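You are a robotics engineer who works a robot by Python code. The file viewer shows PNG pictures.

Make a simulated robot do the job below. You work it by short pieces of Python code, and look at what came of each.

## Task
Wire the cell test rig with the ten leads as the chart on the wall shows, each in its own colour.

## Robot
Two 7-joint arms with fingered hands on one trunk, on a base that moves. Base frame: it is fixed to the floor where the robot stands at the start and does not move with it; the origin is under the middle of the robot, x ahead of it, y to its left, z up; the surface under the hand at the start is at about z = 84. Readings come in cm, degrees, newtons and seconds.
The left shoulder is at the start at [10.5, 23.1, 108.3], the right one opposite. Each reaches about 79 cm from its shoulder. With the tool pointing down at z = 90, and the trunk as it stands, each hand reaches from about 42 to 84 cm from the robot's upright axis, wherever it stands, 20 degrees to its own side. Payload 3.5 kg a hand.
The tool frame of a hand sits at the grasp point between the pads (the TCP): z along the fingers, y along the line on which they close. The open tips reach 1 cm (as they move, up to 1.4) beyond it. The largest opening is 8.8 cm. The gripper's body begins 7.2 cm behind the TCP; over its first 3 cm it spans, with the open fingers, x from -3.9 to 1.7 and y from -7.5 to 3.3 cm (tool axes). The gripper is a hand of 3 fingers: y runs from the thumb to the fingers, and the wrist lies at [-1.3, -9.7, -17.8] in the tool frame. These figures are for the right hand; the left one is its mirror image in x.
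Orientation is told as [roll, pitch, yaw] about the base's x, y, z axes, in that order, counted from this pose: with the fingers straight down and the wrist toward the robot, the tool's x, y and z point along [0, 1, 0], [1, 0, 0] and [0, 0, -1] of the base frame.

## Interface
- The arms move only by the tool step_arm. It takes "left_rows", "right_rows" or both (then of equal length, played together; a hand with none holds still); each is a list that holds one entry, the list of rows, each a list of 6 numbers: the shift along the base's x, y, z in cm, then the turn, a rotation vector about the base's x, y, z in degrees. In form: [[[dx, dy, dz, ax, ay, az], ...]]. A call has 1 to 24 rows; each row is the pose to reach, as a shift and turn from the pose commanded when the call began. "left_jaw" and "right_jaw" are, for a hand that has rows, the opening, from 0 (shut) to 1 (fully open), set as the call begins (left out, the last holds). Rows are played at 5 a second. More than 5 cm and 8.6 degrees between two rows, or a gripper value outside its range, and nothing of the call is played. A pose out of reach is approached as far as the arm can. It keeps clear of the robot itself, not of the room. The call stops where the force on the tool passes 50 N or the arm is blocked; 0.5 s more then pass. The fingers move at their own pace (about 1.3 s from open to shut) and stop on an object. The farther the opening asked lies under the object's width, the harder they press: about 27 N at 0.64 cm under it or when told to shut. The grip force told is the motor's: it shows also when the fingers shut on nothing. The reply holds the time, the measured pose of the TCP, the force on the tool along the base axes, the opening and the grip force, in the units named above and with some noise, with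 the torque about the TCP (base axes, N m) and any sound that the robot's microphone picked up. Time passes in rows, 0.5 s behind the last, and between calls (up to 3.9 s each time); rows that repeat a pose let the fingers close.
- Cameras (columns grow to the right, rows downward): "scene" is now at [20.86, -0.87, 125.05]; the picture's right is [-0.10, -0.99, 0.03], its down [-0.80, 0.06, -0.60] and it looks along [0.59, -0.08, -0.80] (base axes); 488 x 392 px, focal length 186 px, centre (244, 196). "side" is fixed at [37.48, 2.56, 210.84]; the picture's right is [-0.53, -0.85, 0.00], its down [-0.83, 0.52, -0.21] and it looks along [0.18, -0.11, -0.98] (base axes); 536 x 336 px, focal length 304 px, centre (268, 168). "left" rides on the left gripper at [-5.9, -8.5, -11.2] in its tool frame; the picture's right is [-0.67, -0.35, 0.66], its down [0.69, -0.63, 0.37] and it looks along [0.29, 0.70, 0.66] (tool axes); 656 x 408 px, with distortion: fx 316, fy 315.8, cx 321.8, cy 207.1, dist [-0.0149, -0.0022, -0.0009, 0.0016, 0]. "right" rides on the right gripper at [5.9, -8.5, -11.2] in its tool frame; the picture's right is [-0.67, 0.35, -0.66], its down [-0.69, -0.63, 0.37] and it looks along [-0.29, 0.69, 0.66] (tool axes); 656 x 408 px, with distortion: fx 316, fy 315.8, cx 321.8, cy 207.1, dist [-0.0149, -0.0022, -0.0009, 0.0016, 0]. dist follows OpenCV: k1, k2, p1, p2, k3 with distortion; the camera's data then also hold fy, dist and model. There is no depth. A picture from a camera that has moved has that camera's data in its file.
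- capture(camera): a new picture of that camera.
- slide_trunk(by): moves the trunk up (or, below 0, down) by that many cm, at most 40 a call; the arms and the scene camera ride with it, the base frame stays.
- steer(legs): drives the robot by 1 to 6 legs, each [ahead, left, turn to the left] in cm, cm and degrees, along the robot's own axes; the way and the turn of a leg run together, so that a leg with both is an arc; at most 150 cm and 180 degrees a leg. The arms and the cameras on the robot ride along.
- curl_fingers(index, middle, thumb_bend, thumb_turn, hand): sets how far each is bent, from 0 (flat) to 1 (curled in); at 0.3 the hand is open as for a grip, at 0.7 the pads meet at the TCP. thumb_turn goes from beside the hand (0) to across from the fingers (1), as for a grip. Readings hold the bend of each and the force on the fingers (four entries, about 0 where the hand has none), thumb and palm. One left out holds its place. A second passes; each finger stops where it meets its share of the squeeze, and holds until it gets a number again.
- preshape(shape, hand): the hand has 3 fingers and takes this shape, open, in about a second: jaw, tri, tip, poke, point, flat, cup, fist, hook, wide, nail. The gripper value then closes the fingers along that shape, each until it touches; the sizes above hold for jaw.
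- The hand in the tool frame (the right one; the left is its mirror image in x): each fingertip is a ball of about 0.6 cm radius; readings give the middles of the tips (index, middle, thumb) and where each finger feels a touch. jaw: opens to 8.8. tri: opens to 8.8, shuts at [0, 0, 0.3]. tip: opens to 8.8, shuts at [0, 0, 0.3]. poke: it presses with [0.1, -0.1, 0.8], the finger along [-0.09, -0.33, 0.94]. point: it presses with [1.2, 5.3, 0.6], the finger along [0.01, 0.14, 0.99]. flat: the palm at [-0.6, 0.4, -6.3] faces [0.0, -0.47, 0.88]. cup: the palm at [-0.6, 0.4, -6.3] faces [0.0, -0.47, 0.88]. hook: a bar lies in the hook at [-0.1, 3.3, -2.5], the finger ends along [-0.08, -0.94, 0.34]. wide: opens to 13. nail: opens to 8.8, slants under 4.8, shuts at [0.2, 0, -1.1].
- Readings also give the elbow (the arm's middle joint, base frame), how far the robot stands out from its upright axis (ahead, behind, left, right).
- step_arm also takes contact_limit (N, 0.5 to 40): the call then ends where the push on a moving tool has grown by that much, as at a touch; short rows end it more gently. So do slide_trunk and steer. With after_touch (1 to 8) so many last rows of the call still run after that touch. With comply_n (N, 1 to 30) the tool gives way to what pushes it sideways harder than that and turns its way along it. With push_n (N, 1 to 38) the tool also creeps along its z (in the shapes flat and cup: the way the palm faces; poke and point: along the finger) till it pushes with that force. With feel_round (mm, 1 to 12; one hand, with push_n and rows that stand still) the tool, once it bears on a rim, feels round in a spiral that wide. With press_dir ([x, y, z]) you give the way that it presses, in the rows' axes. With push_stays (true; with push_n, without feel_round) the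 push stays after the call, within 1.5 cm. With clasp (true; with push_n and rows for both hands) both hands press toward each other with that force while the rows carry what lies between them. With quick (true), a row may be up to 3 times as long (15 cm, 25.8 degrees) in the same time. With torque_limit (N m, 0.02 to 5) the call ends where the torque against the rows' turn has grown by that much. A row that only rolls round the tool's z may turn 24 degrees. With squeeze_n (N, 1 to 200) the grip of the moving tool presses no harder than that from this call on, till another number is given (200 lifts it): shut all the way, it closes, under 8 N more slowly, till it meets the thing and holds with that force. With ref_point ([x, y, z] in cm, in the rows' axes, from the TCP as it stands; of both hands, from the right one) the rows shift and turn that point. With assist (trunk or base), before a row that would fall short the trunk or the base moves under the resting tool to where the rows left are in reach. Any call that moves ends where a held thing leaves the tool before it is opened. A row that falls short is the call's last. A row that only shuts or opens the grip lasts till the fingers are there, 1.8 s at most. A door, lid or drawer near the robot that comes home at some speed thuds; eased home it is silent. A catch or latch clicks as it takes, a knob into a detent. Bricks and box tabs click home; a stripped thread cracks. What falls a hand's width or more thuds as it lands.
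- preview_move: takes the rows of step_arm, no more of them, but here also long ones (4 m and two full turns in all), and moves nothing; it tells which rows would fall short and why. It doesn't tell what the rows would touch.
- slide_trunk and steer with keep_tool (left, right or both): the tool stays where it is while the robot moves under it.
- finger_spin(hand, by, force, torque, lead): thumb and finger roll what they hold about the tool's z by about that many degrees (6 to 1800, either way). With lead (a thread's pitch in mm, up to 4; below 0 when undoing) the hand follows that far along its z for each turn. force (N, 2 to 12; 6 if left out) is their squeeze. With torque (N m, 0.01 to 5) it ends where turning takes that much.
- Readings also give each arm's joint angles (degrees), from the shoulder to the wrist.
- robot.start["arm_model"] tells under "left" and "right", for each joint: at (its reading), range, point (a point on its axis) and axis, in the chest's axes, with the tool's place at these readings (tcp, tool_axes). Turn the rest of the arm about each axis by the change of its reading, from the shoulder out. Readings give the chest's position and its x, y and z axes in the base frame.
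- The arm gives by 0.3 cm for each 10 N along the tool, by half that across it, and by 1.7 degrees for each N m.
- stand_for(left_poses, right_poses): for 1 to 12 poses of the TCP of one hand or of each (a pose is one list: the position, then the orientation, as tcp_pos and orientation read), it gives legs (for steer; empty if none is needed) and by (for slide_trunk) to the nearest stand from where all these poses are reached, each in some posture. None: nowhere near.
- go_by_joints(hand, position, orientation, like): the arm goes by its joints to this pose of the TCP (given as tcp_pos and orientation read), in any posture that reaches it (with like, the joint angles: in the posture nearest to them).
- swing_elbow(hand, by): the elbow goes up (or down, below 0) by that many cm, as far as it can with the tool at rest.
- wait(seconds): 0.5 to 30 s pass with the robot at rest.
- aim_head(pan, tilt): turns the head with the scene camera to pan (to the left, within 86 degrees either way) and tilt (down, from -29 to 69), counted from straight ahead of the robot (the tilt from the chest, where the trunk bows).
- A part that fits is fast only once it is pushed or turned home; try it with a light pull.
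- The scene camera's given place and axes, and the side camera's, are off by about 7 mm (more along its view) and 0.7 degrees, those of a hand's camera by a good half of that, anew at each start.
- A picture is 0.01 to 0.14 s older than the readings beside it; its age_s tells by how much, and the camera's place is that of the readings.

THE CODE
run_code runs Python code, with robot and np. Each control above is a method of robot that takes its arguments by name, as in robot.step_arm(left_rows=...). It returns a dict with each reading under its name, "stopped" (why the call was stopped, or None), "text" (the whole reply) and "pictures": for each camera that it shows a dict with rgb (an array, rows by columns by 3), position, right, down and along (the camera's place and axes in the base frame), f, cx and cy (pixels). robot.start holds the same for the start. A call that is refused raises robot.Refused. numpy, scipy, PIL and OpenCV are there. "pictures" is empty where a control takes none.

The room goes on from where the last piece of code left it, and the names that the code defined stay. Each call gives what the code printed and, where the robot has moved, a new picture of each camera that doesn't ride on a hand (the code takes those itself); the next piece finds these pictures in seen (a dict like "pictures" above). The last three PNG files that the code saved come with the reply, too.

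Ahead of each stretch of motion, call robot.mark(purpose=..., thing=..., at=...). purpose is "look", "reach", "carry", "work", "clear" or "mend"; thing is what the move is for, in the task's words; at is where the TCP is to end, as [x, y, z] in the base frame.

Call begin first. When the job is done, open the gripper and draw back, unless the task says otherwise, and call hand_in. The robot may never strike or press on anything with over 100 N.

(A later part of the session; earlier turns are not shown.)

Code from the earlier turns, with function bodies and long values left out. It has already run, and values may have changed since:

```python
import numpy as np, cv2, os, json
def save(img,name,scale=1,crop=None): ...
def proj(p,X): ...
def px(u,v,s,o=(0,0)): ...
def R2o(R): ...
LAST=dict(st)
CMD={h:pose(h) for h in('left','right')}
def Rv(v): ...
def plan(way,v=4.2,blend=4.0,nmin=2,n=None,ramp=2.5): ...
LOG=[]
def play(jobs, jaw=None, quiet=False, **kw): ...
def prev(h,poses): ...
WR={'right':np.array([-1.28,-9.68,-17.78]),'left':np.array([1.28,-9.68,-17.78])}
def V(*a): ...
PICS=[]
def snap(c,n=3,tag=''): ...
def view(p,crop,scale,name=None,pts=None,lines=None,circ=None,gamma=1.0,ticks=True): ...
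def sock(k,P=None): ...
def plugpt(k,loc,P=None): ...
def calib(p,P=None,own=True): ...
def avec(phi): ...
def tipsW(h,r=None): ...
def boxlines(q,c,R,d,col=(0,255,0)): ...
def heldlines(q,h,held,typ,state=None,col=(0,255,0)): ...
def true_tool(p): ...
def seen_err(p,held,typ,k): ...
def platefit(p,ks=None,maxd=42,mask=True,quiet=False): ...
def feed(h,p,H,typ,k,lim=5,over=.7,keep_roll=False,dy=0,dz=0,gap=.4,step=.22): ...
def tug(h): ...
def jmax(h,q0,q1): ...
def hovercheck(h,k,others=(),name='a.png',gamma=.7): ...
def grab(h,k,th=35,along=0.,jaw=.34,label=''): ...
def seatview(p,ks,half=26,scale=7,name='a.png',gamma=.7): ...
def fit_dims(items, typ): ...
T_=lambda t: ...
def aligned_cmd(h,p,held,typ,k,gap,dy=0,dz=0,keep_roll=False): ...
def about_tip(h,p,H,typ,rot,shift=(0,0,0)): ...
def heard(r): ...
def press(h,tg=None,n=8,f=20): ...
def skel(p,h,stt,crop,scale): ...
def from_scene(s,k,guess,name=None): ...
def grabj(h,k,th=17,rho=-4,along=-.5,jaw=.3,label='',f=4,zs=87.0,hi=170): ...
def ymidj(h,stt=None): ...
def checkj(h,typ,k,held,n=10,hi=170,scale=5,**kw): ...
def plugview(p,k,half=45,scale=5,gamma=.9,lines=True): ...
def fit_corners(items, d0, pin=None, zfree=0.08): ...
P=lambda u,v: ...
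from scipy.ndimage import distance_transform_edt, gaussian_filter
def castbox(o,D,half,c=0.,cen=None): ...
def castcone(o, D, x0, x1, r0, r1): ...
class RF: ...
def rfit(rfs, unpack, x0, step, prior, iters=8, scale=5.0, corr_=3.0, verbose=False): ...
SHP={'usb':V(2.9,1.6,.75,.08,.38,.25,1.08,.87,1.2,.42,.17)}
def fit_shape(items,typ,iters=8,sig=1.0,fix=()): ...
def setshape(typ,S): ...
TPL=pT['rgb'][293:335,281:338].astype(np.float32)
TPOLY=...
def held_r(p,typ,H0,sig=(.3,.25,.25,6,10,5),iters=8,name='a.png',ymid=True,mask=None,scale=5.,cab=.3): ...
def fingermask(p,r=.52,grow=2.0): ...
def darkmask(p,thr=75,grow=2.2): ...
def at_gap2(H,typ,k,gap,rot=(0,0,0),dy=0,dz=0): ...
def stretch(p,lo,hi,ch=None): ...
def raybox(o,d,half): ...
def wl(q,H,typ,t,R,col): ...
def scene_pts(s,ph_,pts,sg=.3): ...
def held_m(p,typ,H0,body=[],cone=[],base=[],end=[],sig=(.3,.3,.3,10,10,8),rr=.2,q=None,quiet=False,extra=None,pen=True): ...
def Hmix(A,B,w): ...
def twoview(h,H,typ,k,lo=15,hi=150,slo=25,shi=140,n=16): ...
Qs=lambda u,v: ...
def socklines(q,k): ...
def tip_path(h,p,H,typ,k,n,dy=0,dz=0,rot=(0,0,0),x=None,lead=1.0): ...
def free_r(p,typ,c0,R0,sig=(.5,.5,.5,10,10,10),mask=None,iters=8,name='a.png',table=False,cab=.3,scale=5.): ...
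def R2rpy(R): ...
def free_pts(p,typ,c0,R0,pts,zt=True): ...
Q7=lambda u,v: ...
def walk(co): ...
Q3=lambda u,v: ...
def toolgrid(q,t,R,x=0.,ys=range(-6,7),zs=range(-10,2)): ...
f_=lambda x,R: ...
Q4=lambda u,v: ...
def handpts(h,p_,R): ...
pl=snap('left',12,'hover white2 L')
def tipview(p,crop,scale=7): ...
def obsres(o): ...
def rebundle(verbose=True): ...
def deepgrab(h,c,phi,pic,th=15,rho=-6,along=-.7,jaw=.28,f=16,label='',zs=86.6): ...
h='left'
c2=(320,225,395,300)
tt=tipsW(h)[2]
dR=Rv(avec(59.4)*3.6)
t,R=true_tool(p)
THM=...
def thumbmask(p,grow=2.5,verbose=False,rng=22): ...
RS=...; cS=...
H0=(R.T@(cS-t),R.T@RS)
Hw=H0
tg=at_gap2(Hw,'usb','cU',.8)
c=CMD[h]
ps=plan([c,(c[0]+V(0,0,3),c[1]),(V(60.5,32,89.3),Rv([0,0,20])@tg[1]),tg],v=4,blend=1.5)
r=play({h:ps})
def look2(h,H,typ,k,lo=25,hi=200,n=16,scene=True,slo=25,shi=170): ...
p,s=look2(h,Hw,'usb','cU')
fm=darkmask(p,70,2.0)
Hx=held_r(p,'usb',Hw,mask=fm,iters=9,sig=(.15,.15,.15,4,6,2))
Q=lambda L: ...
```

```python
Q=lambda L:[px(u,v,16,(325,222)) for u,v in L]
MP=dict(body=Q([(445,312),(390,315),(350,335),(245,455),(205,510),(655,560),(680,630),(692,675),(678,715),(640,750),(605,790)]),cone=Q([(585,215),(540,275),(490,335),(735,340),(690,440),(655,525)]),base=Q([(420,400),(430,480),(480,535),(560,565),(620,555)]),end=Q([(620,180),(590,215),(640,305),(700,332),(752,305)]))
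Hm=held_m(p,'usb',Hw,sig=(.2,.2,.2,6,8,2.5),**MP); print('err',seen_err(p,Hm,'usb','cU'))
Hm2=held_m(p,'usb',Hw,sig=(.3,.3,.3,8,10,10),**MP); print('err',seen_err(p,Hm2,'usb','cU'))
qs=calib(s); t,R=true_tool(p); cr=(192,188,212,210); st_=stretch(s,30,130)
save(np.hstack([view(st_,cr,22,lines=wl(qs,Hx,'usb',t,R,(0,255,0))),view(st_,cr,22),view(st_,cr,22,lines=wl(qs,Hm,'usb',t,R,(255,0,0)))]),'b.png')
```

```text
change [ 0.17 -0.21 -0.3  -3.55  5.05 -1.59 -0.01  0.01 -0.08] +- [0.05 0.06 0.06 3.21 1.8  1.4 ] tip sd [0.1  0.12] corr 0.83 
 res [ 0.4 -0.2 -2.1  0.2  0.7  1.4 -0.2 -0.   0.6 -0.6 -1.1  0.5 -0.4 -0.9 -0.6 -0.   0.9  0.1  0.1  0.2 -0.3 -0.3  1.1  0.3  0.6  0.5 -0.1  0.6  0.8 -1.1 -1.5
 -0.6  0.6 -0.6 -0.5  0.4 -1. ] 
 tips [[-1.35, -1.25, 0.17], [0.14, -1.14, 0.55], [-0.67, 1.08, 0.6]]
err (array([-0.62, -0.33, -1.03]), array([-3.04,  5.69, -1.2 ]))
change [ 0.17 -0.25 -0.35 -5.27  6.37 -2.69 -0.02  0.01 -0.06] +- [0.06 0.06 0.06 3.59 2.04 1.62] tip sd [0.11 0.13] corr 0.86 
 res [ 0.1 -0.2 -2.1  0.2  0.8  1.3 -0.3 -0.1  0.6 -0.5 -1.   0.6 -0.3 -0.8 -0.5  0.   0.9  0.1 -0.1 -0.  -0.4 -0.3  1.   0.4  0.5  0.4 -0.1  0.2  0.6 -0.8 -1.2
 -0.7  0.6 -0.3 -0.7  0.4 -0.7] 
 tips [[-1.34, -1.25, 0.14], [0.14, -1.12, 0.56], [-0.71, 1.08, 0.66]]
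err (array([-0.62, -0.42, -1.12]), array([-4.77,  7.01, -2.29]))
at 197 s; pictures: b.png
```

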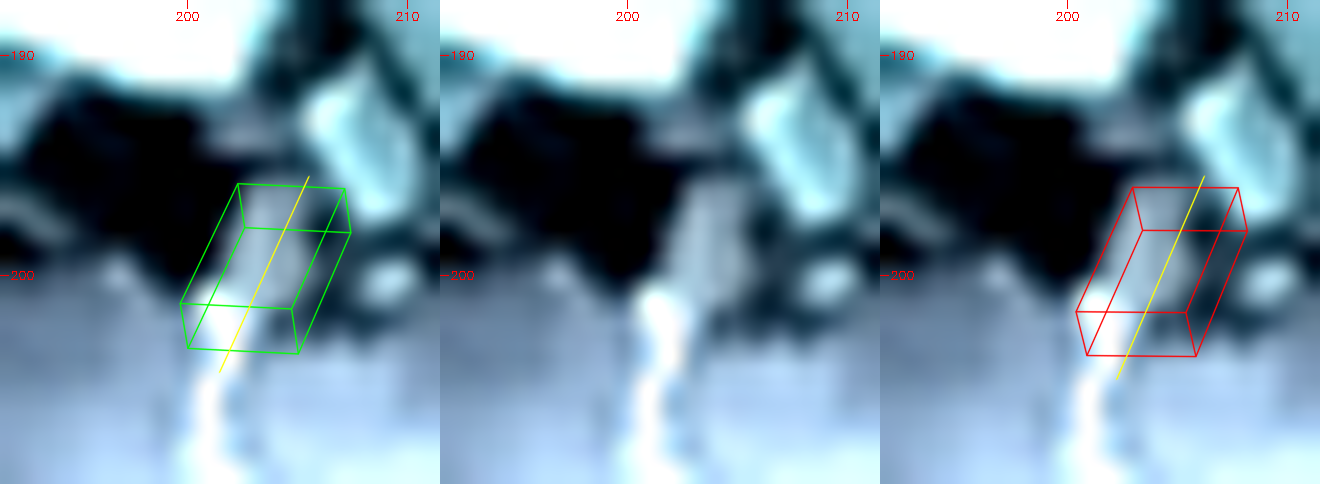

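```python
Hw=Hmix(Hx,H0,.08); a=aligned_cmd(h,p,Hw,'usb','cU',.3); print(a[0],R2o(a[1]),a[0]+a[1]@WR[h])
r=play({h:plan([CMD[h],a],v=1.6,ramp=1)}); print(r.get(h+'_touch'))
p,s=look2(h,Hw,'usb','cU',lo=30,hi=240,slo=30,shi=140)
Hx=held_r(p,'usb',Hw,mask=darkmask(p,70,2.0),iters=8,sig=(.1,.1,.1,3,3,1.5),name='c.png'); print('err',seen_err(p,Hx,'usb','cU'))
```

```text
[62.82 31.81 89.04] [ 22.94  -2.55 -88.55] [ 56.81  42.08 105.47]
left tcp [62.95, 31.84, 88.53] [22.6, -2.1, -88.3] F [0.0, -0.7, 0.1] M [0.0, -0.01, 0.01] w 0.99 g 10.7 ff [8.1, 3.2, 0.1, 0.0, 10.8, 0.0]
   q [70.3, 57.7, -42.5, 87.4, 114.3, -70.6, -40.3] elbow [32.5, 57.66, 100.51] tips [[-0.65, 1.33, 0.3], [0.93, 1.09, 0.41], [0.14, -1.01, 0.21]]
   stopped: None | clock: 198.2 | left joints allow a turn about the tool's z of: [200.0, -200.0]
[[-0.45, 1.07, 0.29], [1.09, 1.04, 0.9], [0.09, -0.56, 0.28]]
true-reading [-0.06 -0.05 -0.  ] rot [ 0.06 -0.01 -0.12] {'mon12': (20, 0.41), 'anU': (20, 0.35), 'cV': (10, 0.08), 'cL': (3, 1.29), 'p12': (20, 0.09), 'p19': (17, 0.21), 'p5': (12, 0.09)}
scene crop (190, 183, 216, 209)
crop (310, 215, 385, 320) err (array([-0.26,  0.04, -0.02]), array([-0.13, -0.2 , -0.17]))
thumb shift [-2  0] 0.87
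held change [-0.06  0.02 -0.02  2.06  2.18 -0.54] +- [0.02 0.02 0.02 0.92 0.43 0.52] tip sd [0.04 0.03] rms 5.0
  tips in plug [[-1.13, -1.44, 0.07], [0.34, -1.1, 0.61], [-0.55, 0.95, 0.31]] touch [[-0.97, -1.17, 0.15], [0.69, -1.06, 0.22], [-0.54, 0.49, 0.26]]
err (array([-0.32,  0.05, -0.13]), array([ 1.93,  1.97, -0.72]))
at 198 s; pictures: scene, side, b.png, a.png, c.png
```

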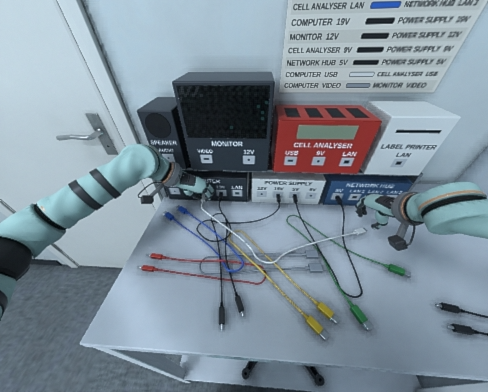

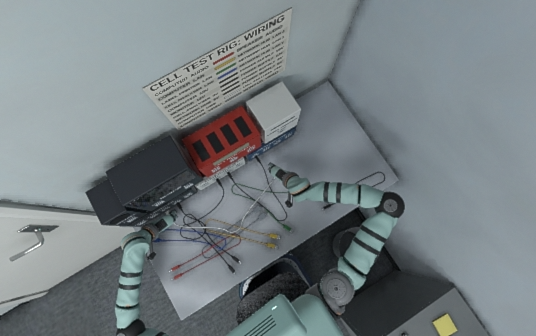

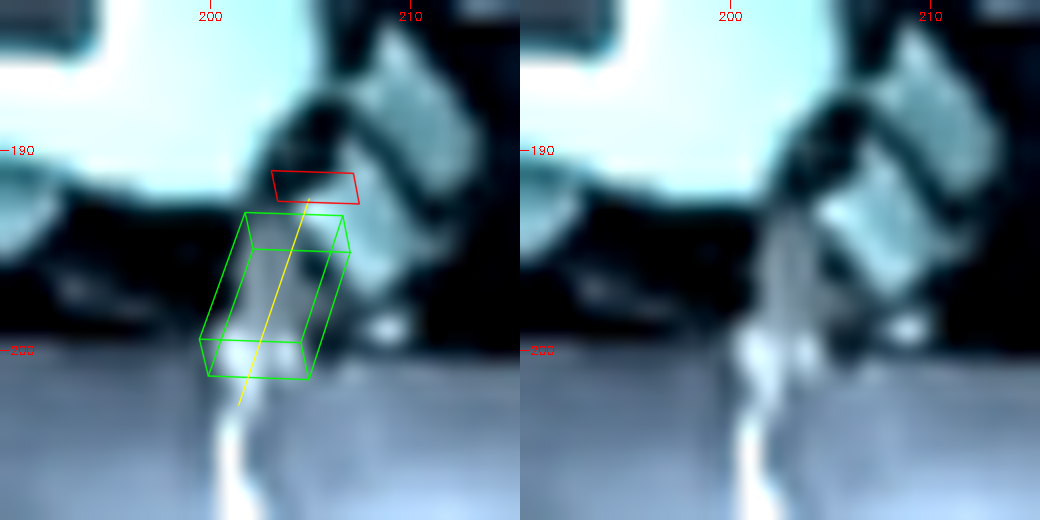

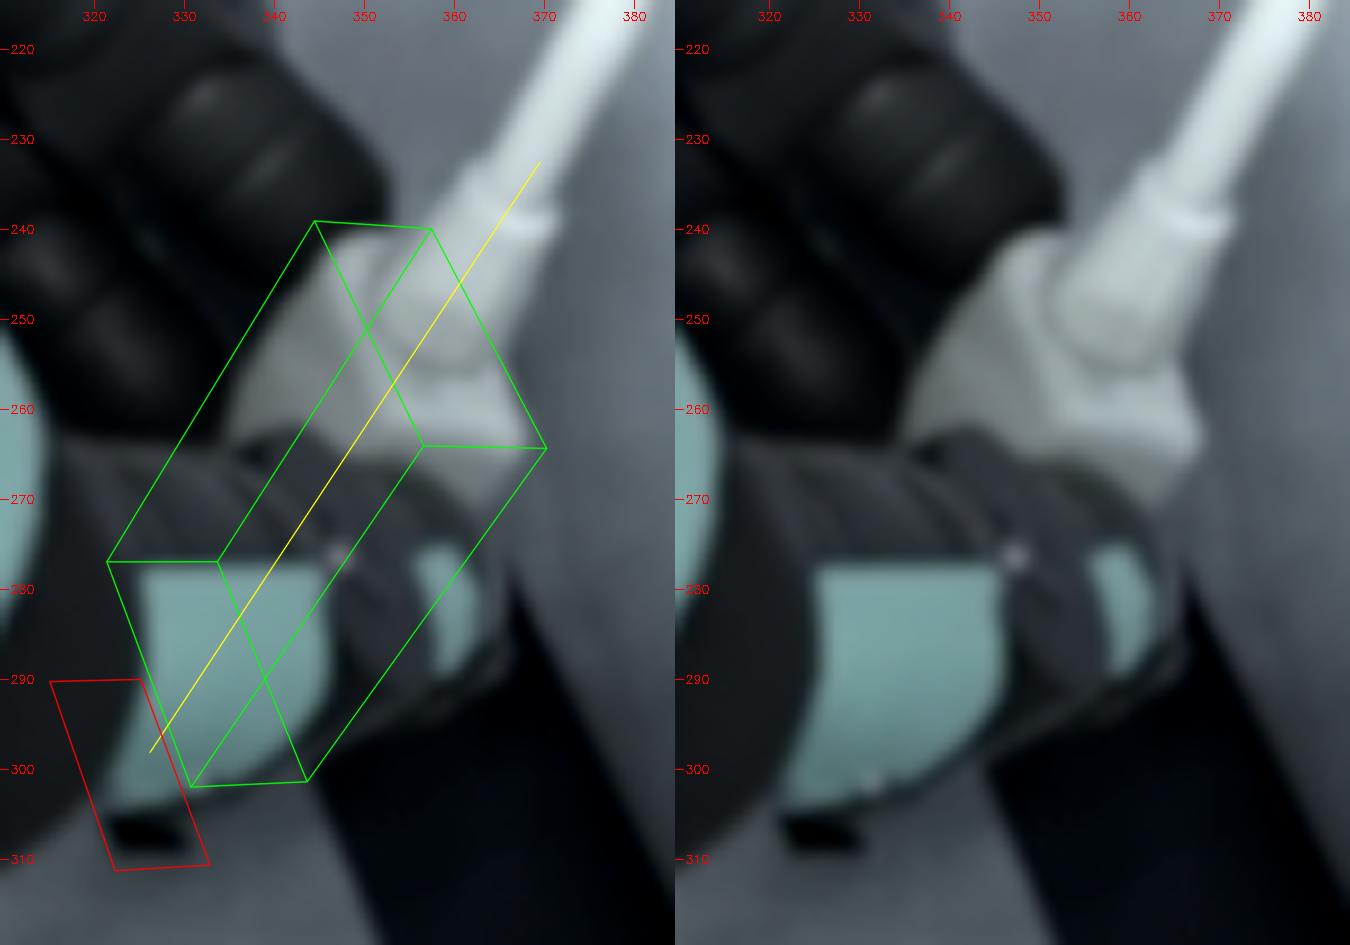

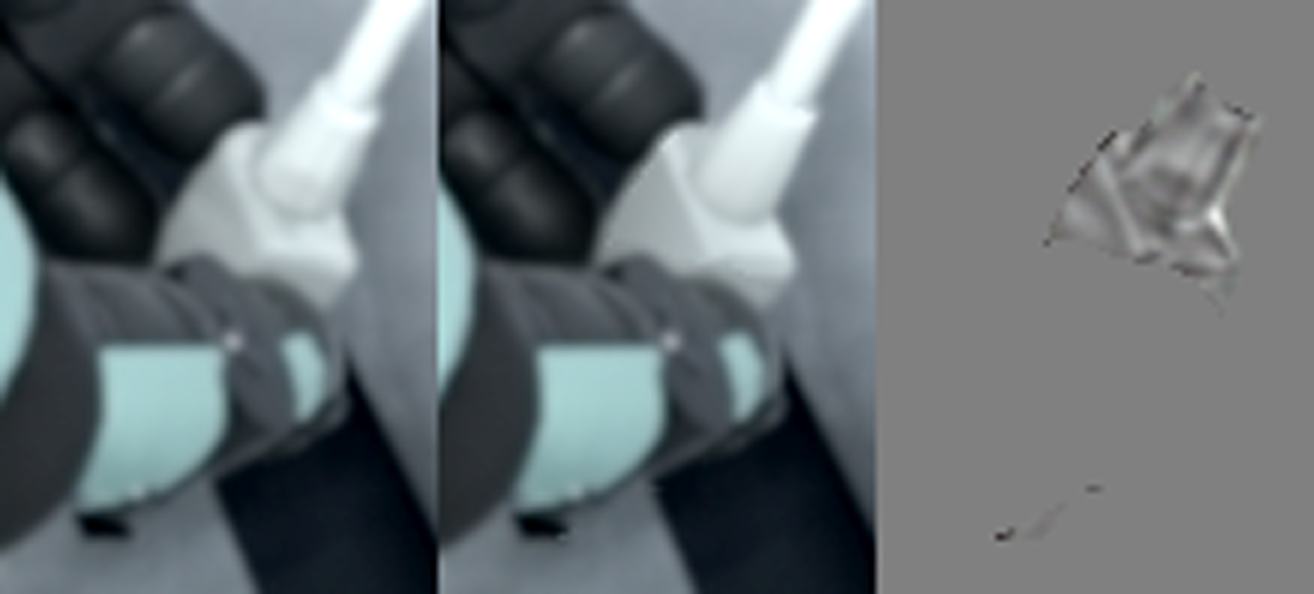

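```python
Hw=Hmix(Hw,Hx,.7)
robot.mark(purpose='work',thing='white USB plug into COMPUTER USB',at=[64.2,31.8,88.6])
x0_=LAST['left_tcp_pos'][0]
r=feed(h,p,Hw,'usb','cU',lim=3,gap=.25,over=.9,step=.15); print('went',LAST['left_tcp_pos'][0]-x0_,r.get('left_touch'))
p,s=look2(h,Hw,'usb','cU',lo=30,hi=240,slo=30,shi=140)
Hx=held_r(p,'usb',Hw,mask=darkmask(p,70,2.0),iters=8,sig=(.15,.15,.15,4,4,3),name='c.png'); print('err',seen_err(p,Hx,'usb','cU'))
```

```text
left tcp [63.38, 31.79, 88.48] [23.5, -3.6, -87.7] F [-0.3, -1.3, -0.2] M [0.0, 0.02, -0.02] w 1.04 g 15.6 ff [10.7, 6.0, 0.1, 0.1, 14.6, 0.1]
   q [69.6, 57.2, -41.7, 87.0, 113.6, -69.1, -41.2] elbow [32.73, 57.7, 100.29] tips [[-0.65, 1.33, 0.3], [0.88, 1.07, 0.3], [-0.15, -1.0, 0.14]]
   stopped: stopped in row 7 (left hand): the force on the tool changed by as much as was asked; the commanded pose now lies on the row's line, as far along as the tool got | clock: 200.0 | left joints allow a turn about the tool's z of: [200.0, -200.0] | stopped in row 7 (left hand): the force on the tool changed by as much as was asked; the commanded pose now lies on the row's line, as far along as the tool got
went 0.4299999999999997 [[-0.56, 0.96, 0.33], [1.12, 0.95, 0.88], [-0.08, -0.55, 0.25]]
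true-reading [-0.04 -0.17  0.09] rot [0.1  0.11 0.09] {'mon12': (20, 0.4), 'anU': (20, 0.37), 'cV': (10, 0.15), 'cL': (10, 1.12), 'p12': (20, 0.09), 'p19': (18, 0.19), 'p5': (11, 0.26)}
scene crop (191, 182, 217, 208)
crop (310, 215, 385, 320) err (array([ 0.15, -0.11, -0.01]), array([ 0.03,  0.31, -0.06]))
thumb shift [ 1 -2] 0.88
held change [-0.22  0.1   0.02  2.61 -0.15  1.64] +- [0.02 0.02 0.02 0.94 0.36 0.32] tip sd [0.02 0.03] rms 5.5
  tips in plug [[-0.97, -1.5, 0.11], [0.42, -1.16, 0.69], [-0.6, 0.86, 0.21]] touch [[-0.88, -1.13, 0.08], [0.88, -1.08, 0.25], [-0.49, 0.41, 0.18]]
err (array([-0.07,  0.05,  0.03]), array([2.64, 0.16, 1.58]))
at 200 s; pictures: scene, side, b.png, a.png, c.png
```

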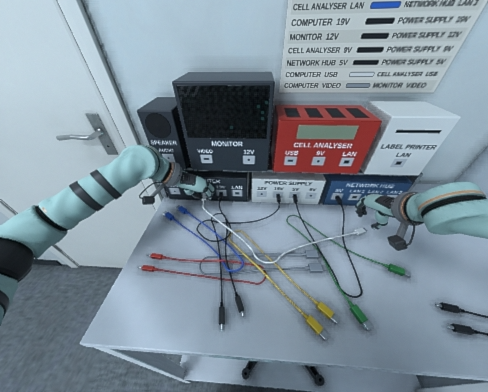

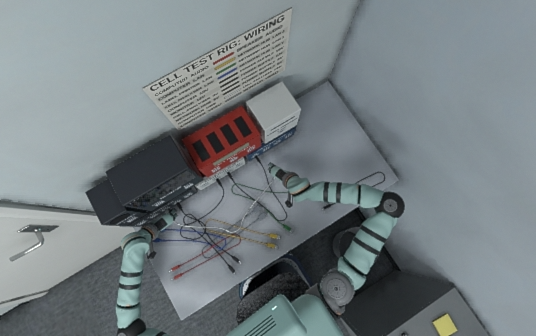

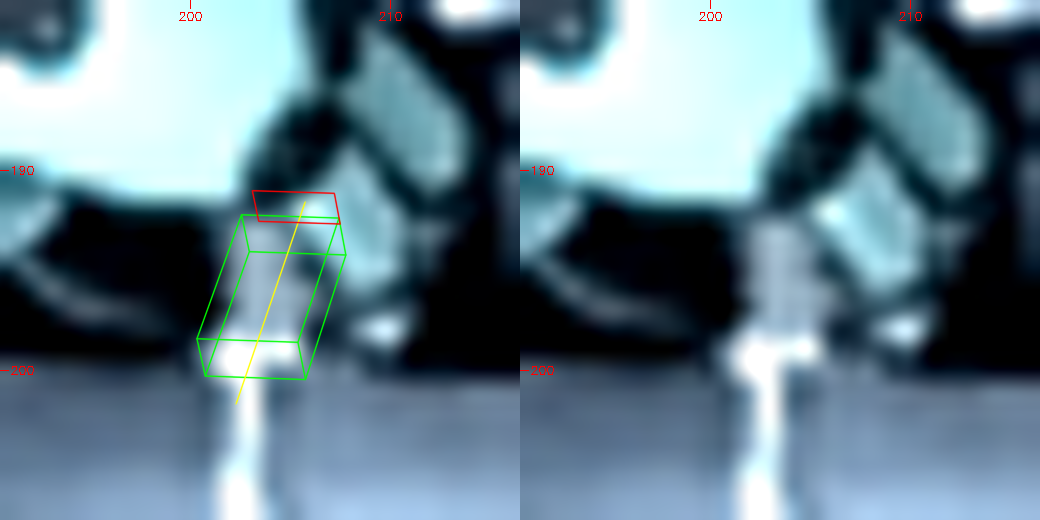

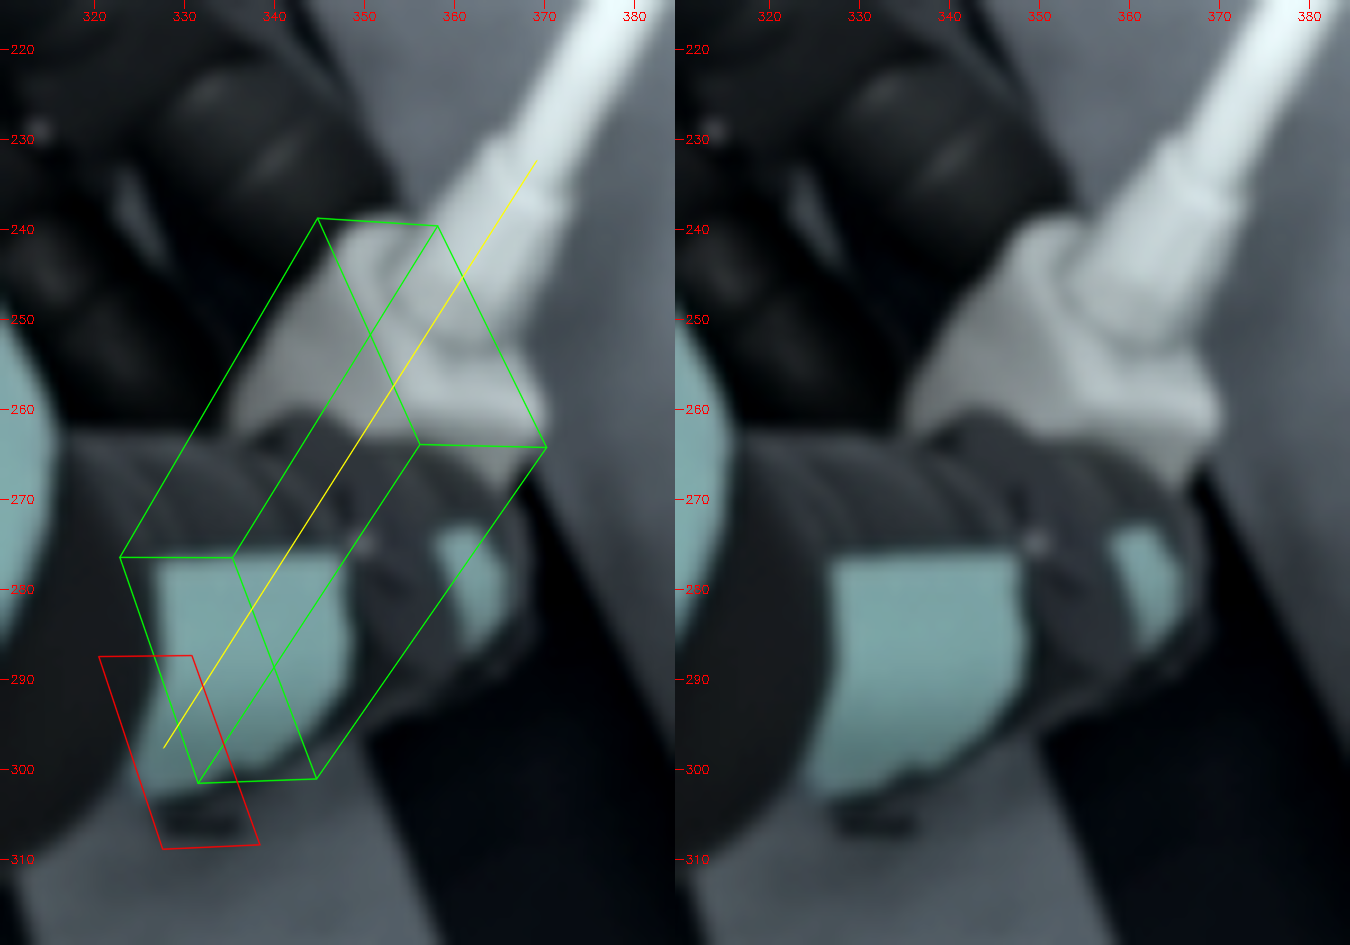

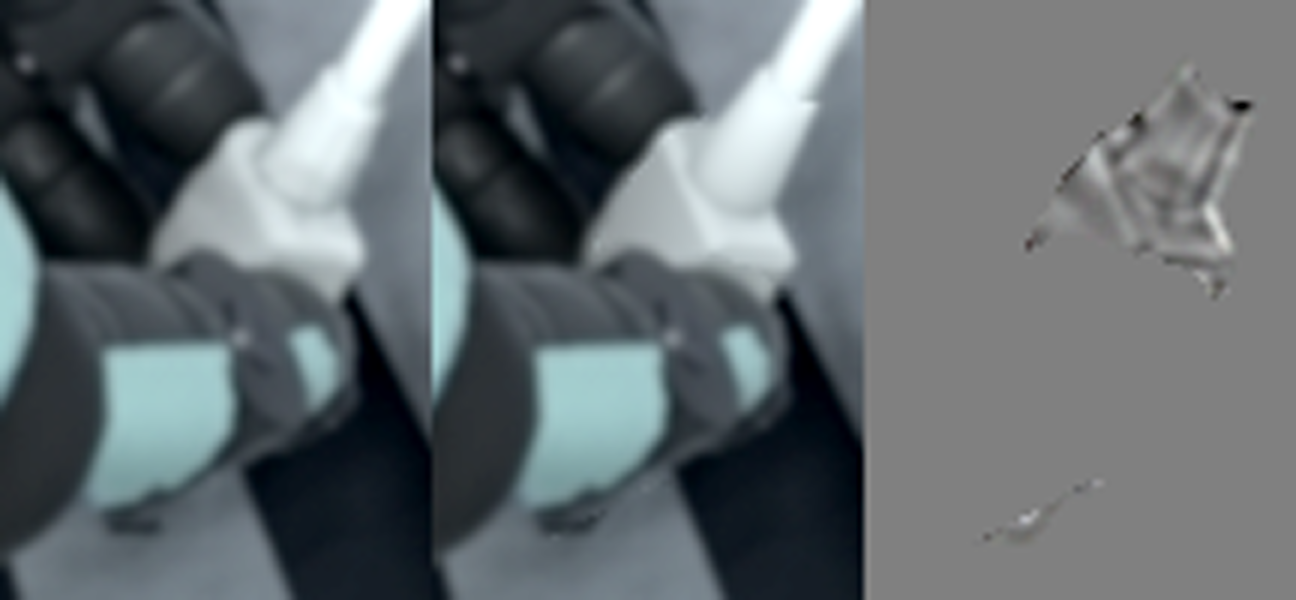

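```python
Hw=Hmix(Hw,Hx,.8); Hw=(Hx[0],Hw[1])
tg=about_tip(h,p,Hw,'usb',[-1.5,0,-1.2],(0,.03,0)); r=press(h,tg,n=6,f=11); print(r.get('left_touch'))
p,s=look2(h,Hw,'usb','cU',lo=30,hi=240,slo=30,shi=140)
Hx=held_r(p,'usb',Hw,mask=darkmask(p,70,2.0),iters=8,sig=(.2,.2,.2,5,5,4),name='c.png'); print('err',seen_err(p,Hx,'usb','cU'))
```

```text
left tcp [63.66, 31.86, 88.77] [23.3, -4.8, -89.0] F [-7.7, -1.9, 0.9] M [-0.04, 0.04, -0.01] w 1.06 g 16.3 ff [11.5, 5.2, 0.1, 0.0, 15.1, 0.0]
   q [69.4, 56.5, -40.7, 84.7, 116.3, -69.9, -44.4] elbow [32.95, 57.42, 100.03] tips [[-0.45, 1.27, 0.37], [0.88, 1.07, 0.3], [-0.15, -1.0, 0.14]]
   stopped: None | clock: 201.4 | left joints allow a turn about the tool's z of: [200.0, -200.0]
went 0.28
[[-0.52, 0.97, 0.31], [0.89, 0.95, 0.88], [-0.15, -0.6, 0.37]]
true-reading [-0.07 -0.15 -0.06] rot [ 0.09  0.   -0.03] {'mon12': (20, 0.41), 'anU': (20, 0.38), 'cV': (11, 0.12), 'cL': (10, 0.59), 'p12': (20, 0.09), 'p19': (16, 0.18), 'p5': (10, 0.09)}
scene crop (191, 182, 217, 208)
crop (310, 215, 385, 320) err (array([0.18, 0.05, 0.15]), array([0.78, 0.36, 0.01]))
thumb shift [ 1 -3] 0.86
held change [-0.23  0.08  0.06 -0.07  4.87 -0.61] +- [0.02 0.02 0.02 0.65 0.37 0.34] tip sd [0.03 0.03] rms 5.7
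  tips in plug [[-0.51, -1.53, 0.0], [0.62, -1.24, 0.68], [-0.4, 0.77, 0.12]] touch [[-0.61, -1.23, -0.01], [0.9, -1.17, 0.16], [-0.28, 0.35, -0.04]]
err (array([-0.06,  0.11,  0.02]), array([ 0.7 ,  5.23, -0.57]))
at 201 s; pictures: scene, side, b.png, a.png, c.png
```

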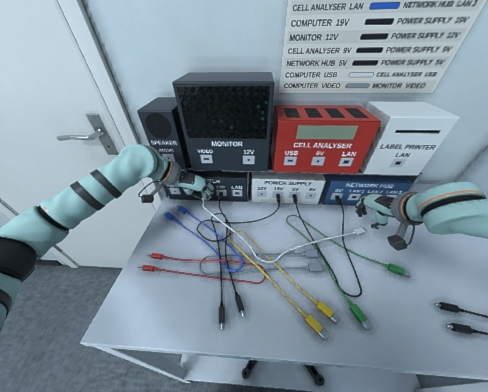

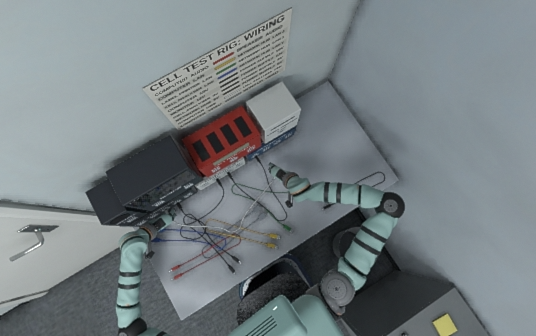

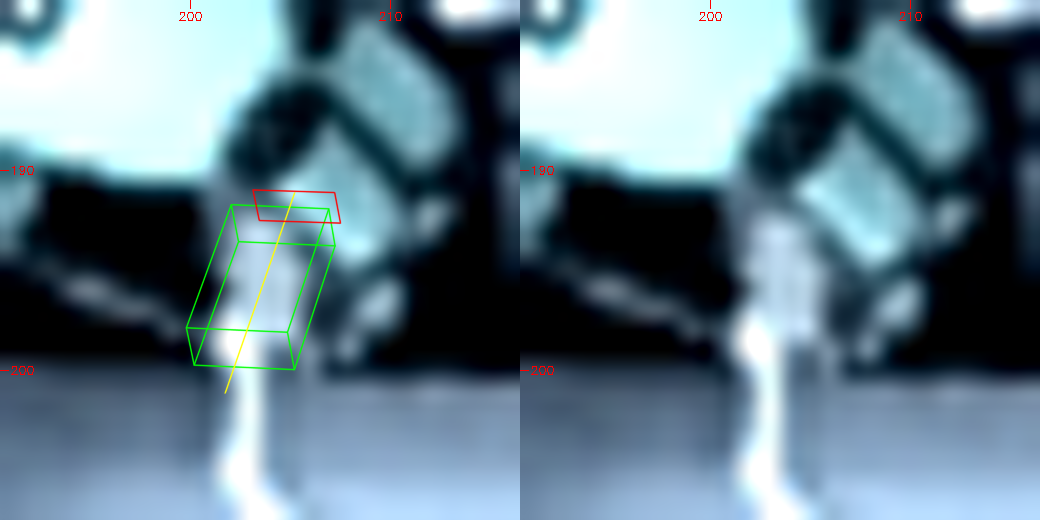

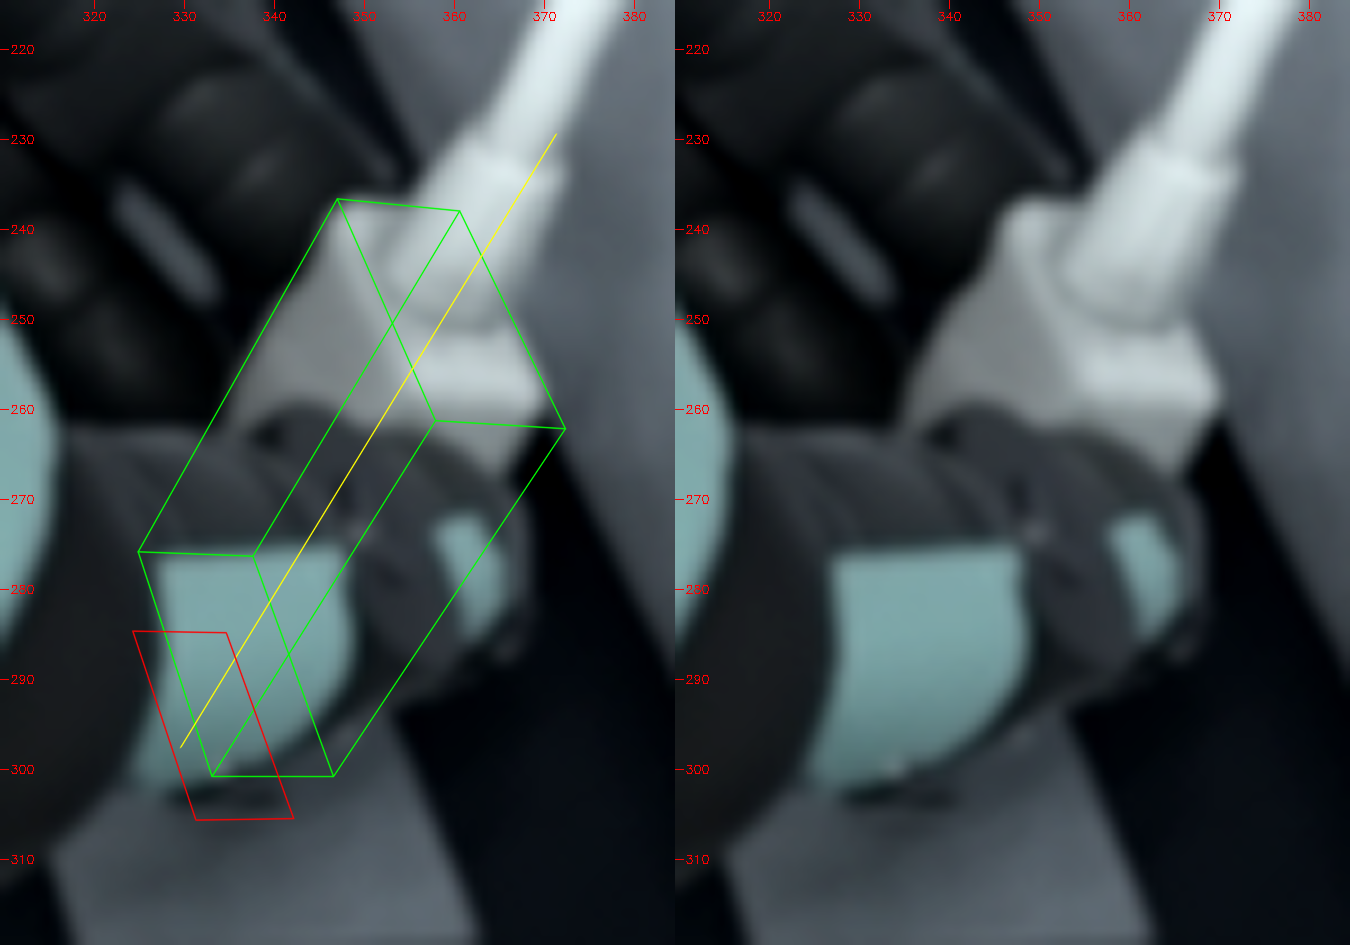

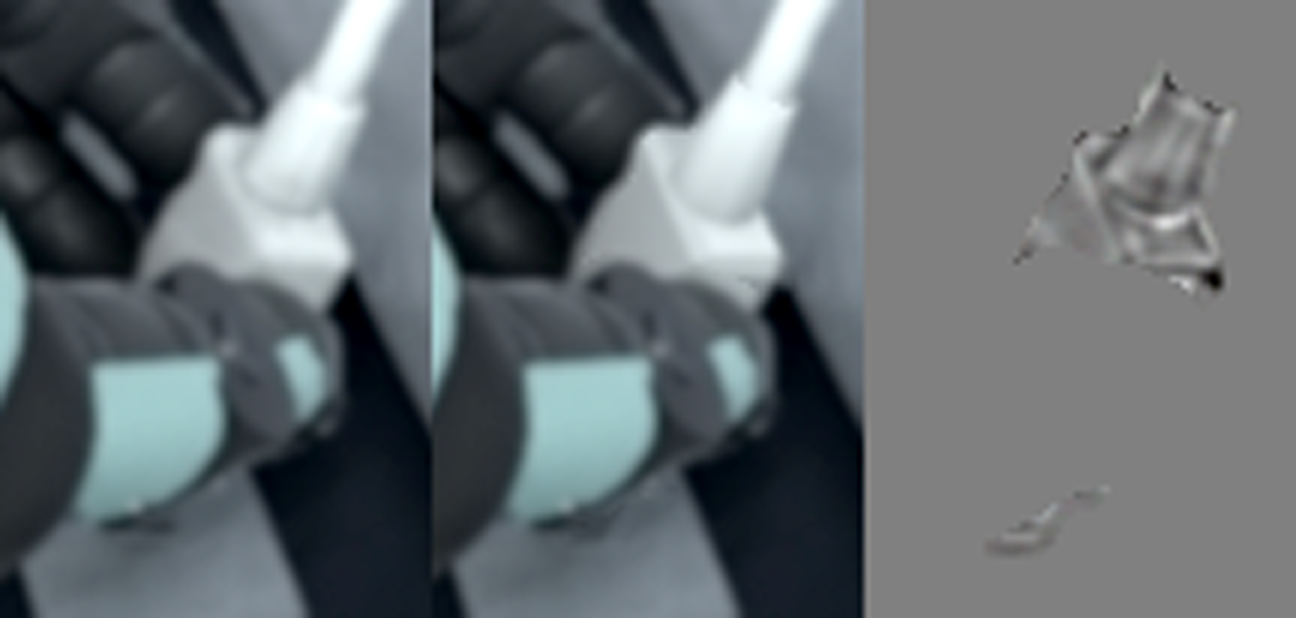

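```python
Hw=Hx; pnow=p
SHP['dc']=V(2.8,1.05,1.05,.11,.385,.24,1.05,.82,.5,.5,.18)
cD,RD=free_r(pl,'dc',sock('c19')-V(1.4,0,0),np.eye(3),sig=(.3,.2,.2,30,4,4),iters=9,name='a.png',scale=3); print('gap',sock('c19')[0]-cD[0]-1.4,cD-sock('c19'))
pc2=T_('ctx right'); view(stretch(pc2,20,200),(200,5,275,95),10,'b.png')
pp=T_('in p5'); print([ (x['tag'],x['state']['right_tcp_pos'],x['state']['right_wrist_force']) for x in PICS if 'p5' in x['tag'] and x['cam']=='right'])
print([(l['clock'],l['right_tcp_pos'],l['right_wrist_force'],[x for x in l['text'].split('\n') if 'heard' in x or 'felt' in x or 'sank' in x]) for l in LOG[:22]])
```

```text
centre [64.4  26.65 88.25] rpy [ 5.59 -4.4   1.76] change [-0.46  0.06  0.2   5.66 -4.31  1.98] +- [0.02 0.   0.01 0.66 0.32 0.22] rms 3.5 lowest 87.57
gap 0.4592442506438119 [-1.86  0.06  0.2 ]
[('pre p5', [59.7, 3.06, 88.74], [-0.5, -0.4, -0.8]), ('pre p5', [59.7, 3.06, 88.74], [-0.5, -0.4, -0.8]), ('near p5', [62.68, 2.91, 88.85], [-0.4, -0.3, -0.1]), ('in p5', [63.79, 3.19, 89.09], [-1.8, 1.7, 1.2]), ('in p5 b', [63.99, 3.06, 89.02], [-10.0, -0.7, 1.6]), ('in p5 c', [64.6, 3.03, 89.15], [-15.7, -2.2, 2.5]), ('pull p5', [64.28, 2.77, 88.76], [2.7, -3.4, -1.9]), ('after p5', [56.17, -7.71, 94.11], [-0.1, 0.3, -0.3])]
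[(5.3, [50.5, -28.69, 91.01], [0.4, -0.6, 0.6], []), (6.9, [50.55, -28.71, 90.93], [-0.8, -0.2, -0.1], []), (8.2, [50.55, -28.71, 90.93], [0.7, -0.4, 0.3], []), (11.7, [51.97, -26.51, 85.31], [-0.2, -1.3, 0.6], []), (12.9, [51.92, -26.8, 85.42], [0.6, 0.4, 3.1], []), (17.8, [59.7, 3.06, 88.74], [-0.5, -0.4, -0.8], []), (19.9, [62.68, 2.91, 88.85], [-0.4, -0.3, -0.1], []), (22.4, [63.79, 3.19, 89.09], [-1.8, 1.7, 1.2], []), (24.1, [63.99, 3.06, 89.02], [-10.0, -0.7, 1.6], []), (26.2, [64.6, 3.03, 89.15], [-15.7, -2.2, 2.5], ['heard: snap']), (27.6, [64.28, 2.77, 88.76], [2.7, -3.4, -1.9], []), (31.1, [56.17, -7.71, 94.11], [-0.1, 0.3, -0.3], []), (32.9, [56.07, 7.5, 94.15], [0.2, -0.6, -1.1], []), (36.0, [56.5, -26.21, 90.42], [-0.1, 0.3, 0.4], []), (36.9, [56.5, -26.21, 90.43], [-0.1, 0.3, 0.0], []), (41.2, [57.76, -26.29, 84.87], [-0.3, 0.0, -0.1], []), (41.9, [57.73, -26.28, 84.92], [0.0, 0.4, 0.5], []), (42.4, [57.61, -26.23, 84.93], [-0.4, -0.2, 0.4], []), (46.1, [62.89, -10.12, 88.54], [-0.3, 0.4, 0.1], []), (48.4, [64.42, -10.05, 88.32], [-0.2, -0.9, 0.1], []), (55.9, [65.3, -10.05, 88.72], [-9.5, -0.6, -0.7], ['stopped in row 3 (right hand): it sank and bears again, or is held from two sides; the commanded pose is now the measured one']), (57.2, [64.91, -9.95, 88.53], [-3.1, -1.6, 0.7], [])]
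at 201 s; pictures: a.png, b.png
```

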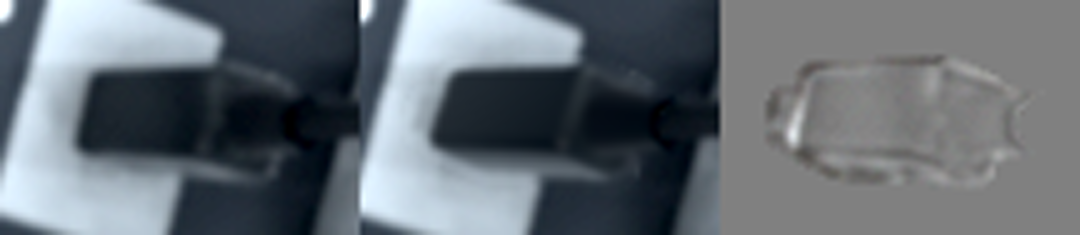

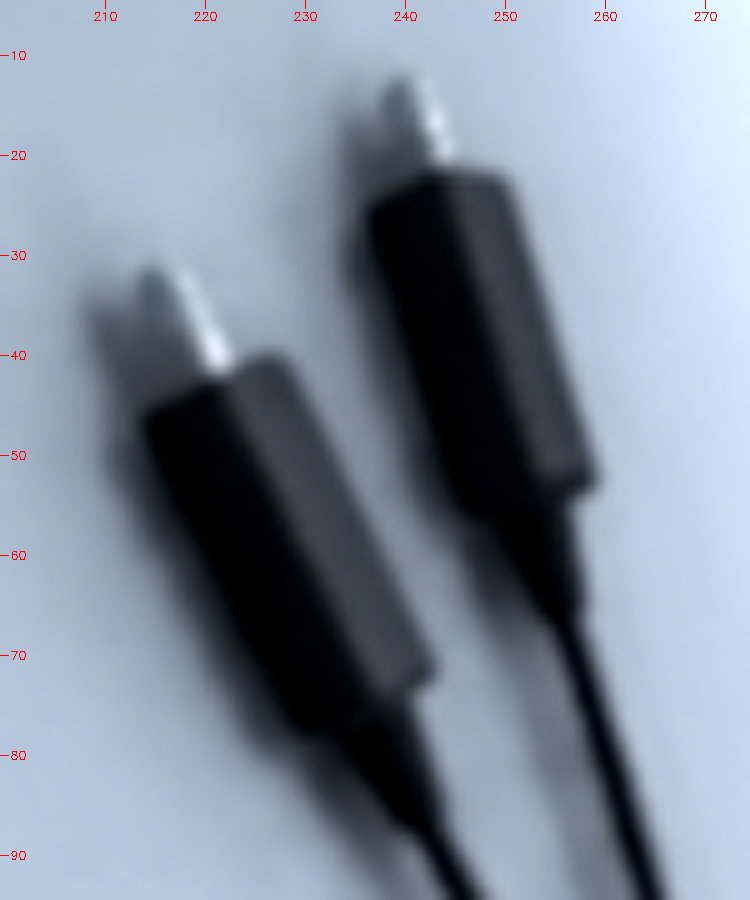

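```python
cD,RD=free_r(pl,'dc',sock('c19')-V(1.5,0,0),np.eye(3),sig=(.3,.02,.02,10,2,2),iters=9,name='a.png',scale=3); print('gap',sock('c19')[0]-cD[0]-1.4,cD-sock('c19'))
q=calib(pl); view(stretch(pl,30,200),(310,115,395,190),11,'b.png',lines=boxlines(q,sock('c19')-V(1.4,0,0),np.eye(3),V(2.8,1.05,1.05))+socklines(q,'c19')[4:])
```

```text
centre [64.78 26.59 88.05] rpy [ 9.59 -5.41  2.01] change [ 0.02  0.    0.    9.67 -5.23  2.46] +- [0.02 0.   0.01 0.79 0.32 0.22] rms 4.2 lowest 87.31
gap 0.07728989523534446 [-1.48  0.    0.  ]
at 201 s; pictures: a.png, b.png
```

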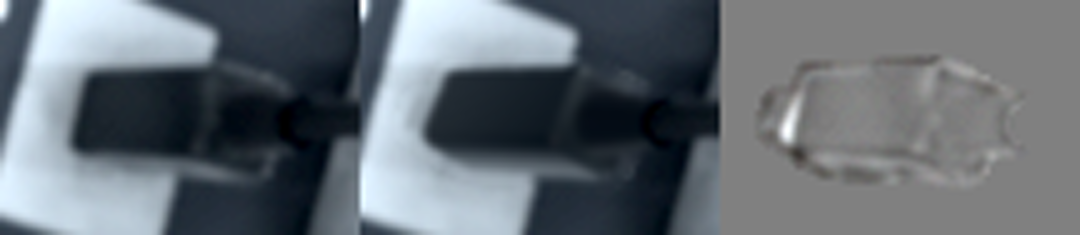

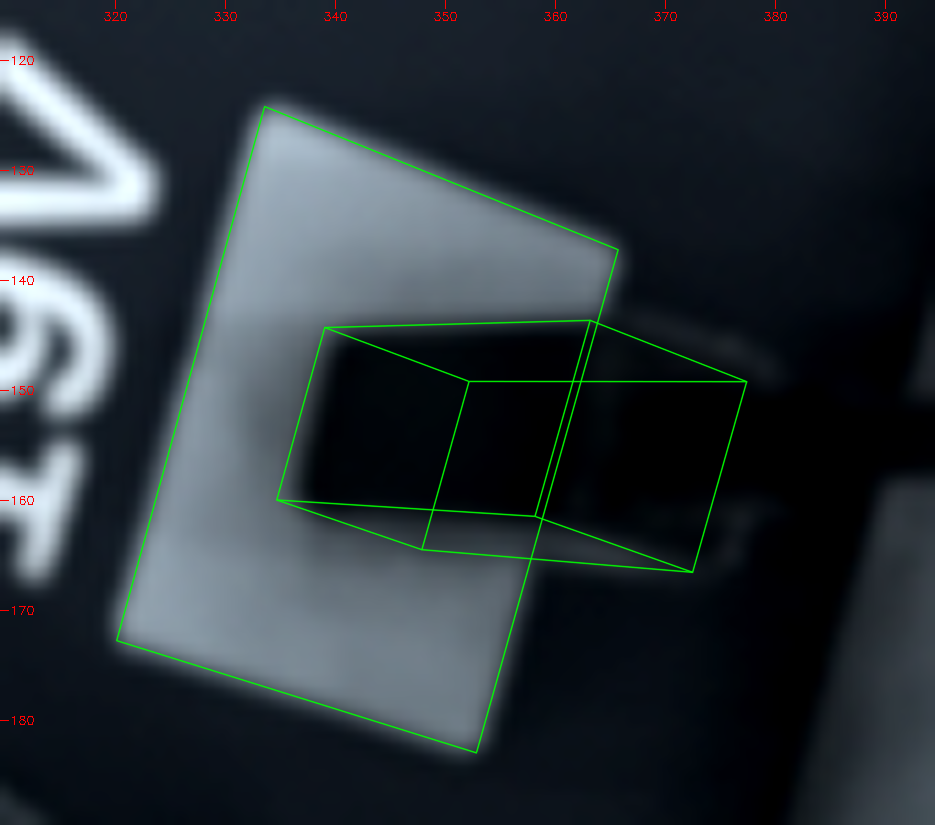

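```python
p=pnow; tg=about_tip(h,p,Hw,'usb',[0,-4,0],(0,-.04,-.03)); c=CMD[h]; x0_=LAST['left_tcp_pos'][0]
r=play({h:plan([c,tg],n=2,ramp=1)+[tg]*4},jaw={h:0},squeeze_n=200,push_n=20,press_dir=[1,0,0]); print('went',LAST['left_tcp_pos'][0]-x0_,r.get('left_touch'))
p,s=look2(h,Hw,'usb','cU',lo=30,hi=240,slo=30,shi=140)
Hx=held_r(p,'usb',Hw,mask=darkmask(p,70,2.0),iters=8,sig=(.3,.2,.2,5,5,4),name='c.png'); print('err',seen_err(p,Hx,'usb','cU'))
```

```text
left tcp [63.97, 31.87, 88.69] [27.4, -5.2, -89.4] F [-12.3, -0.4, 2.2] M [-0.04, 0.08, -0.02] w 0.96 g 26.9 ff [17.8, 8.1, 0.0, 0.0, 25.5, 0.0]
   q [67.5, 56.2, -39.4, 86.1, 112.8, -66.4, -47.2] elbow [32.46, 57.75, 99.41] tips [[-0.64, 1.29, 0.3], [0.88, 1.07, 0.3], [-0.22, -0.88, 0.17]]
   stopped: None | clock: 202.8 | left joints allow a turn about the tool's z of: [200.0, -200.0]
went 0.3100000000000023 [[-0.59, 1.03, 0.27], [0.66, 0.9, 0.92], [-0.2, -0.56, 0.27]]
true-reading [ 0.11 -0.22 -0.08] rot [0.12 0.1  0.07] {'mon12': (20, 0.4), 'anU': (20, 0.34), 'cV': (12, 0.13), 'cL': (14, 0.5), 'p12': (20, 0.13), 'p19': (17, 0.25), 'p5': (9, 0.05)}
scene crop (191, 181, 217, 207)
crop (310, 215, 385, 320) err (array([0.47, 0.05, 0.1 ]), array([ 0.5 ,  1.14, -0.67]))
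thumb shift [ 2 -5] 0.84
held change [-0.05 -0.15 -0.17 -2.22  2.21  0.31] +- [0.02 0.02 0.01 0.56 0.4  0.39] tip sd [0.03 0.03] rms 6.0
  tips in plug [[-0.67, -1.4, 0.06], [0.63, -1.12, 0.83], [-0.4, 0.79, 0.26]] touch [[-0.65, -1.14, 0.1], [0.76, -0.99, 0.17], [-0.33, 0.46, 0.2]]
err (array([ 0.41, -0.09, -0.16]), array([-1.7 ,  3.36, -0.33]))
at 203 s; pictures: scene, side, b.png, a.png, c.png
```

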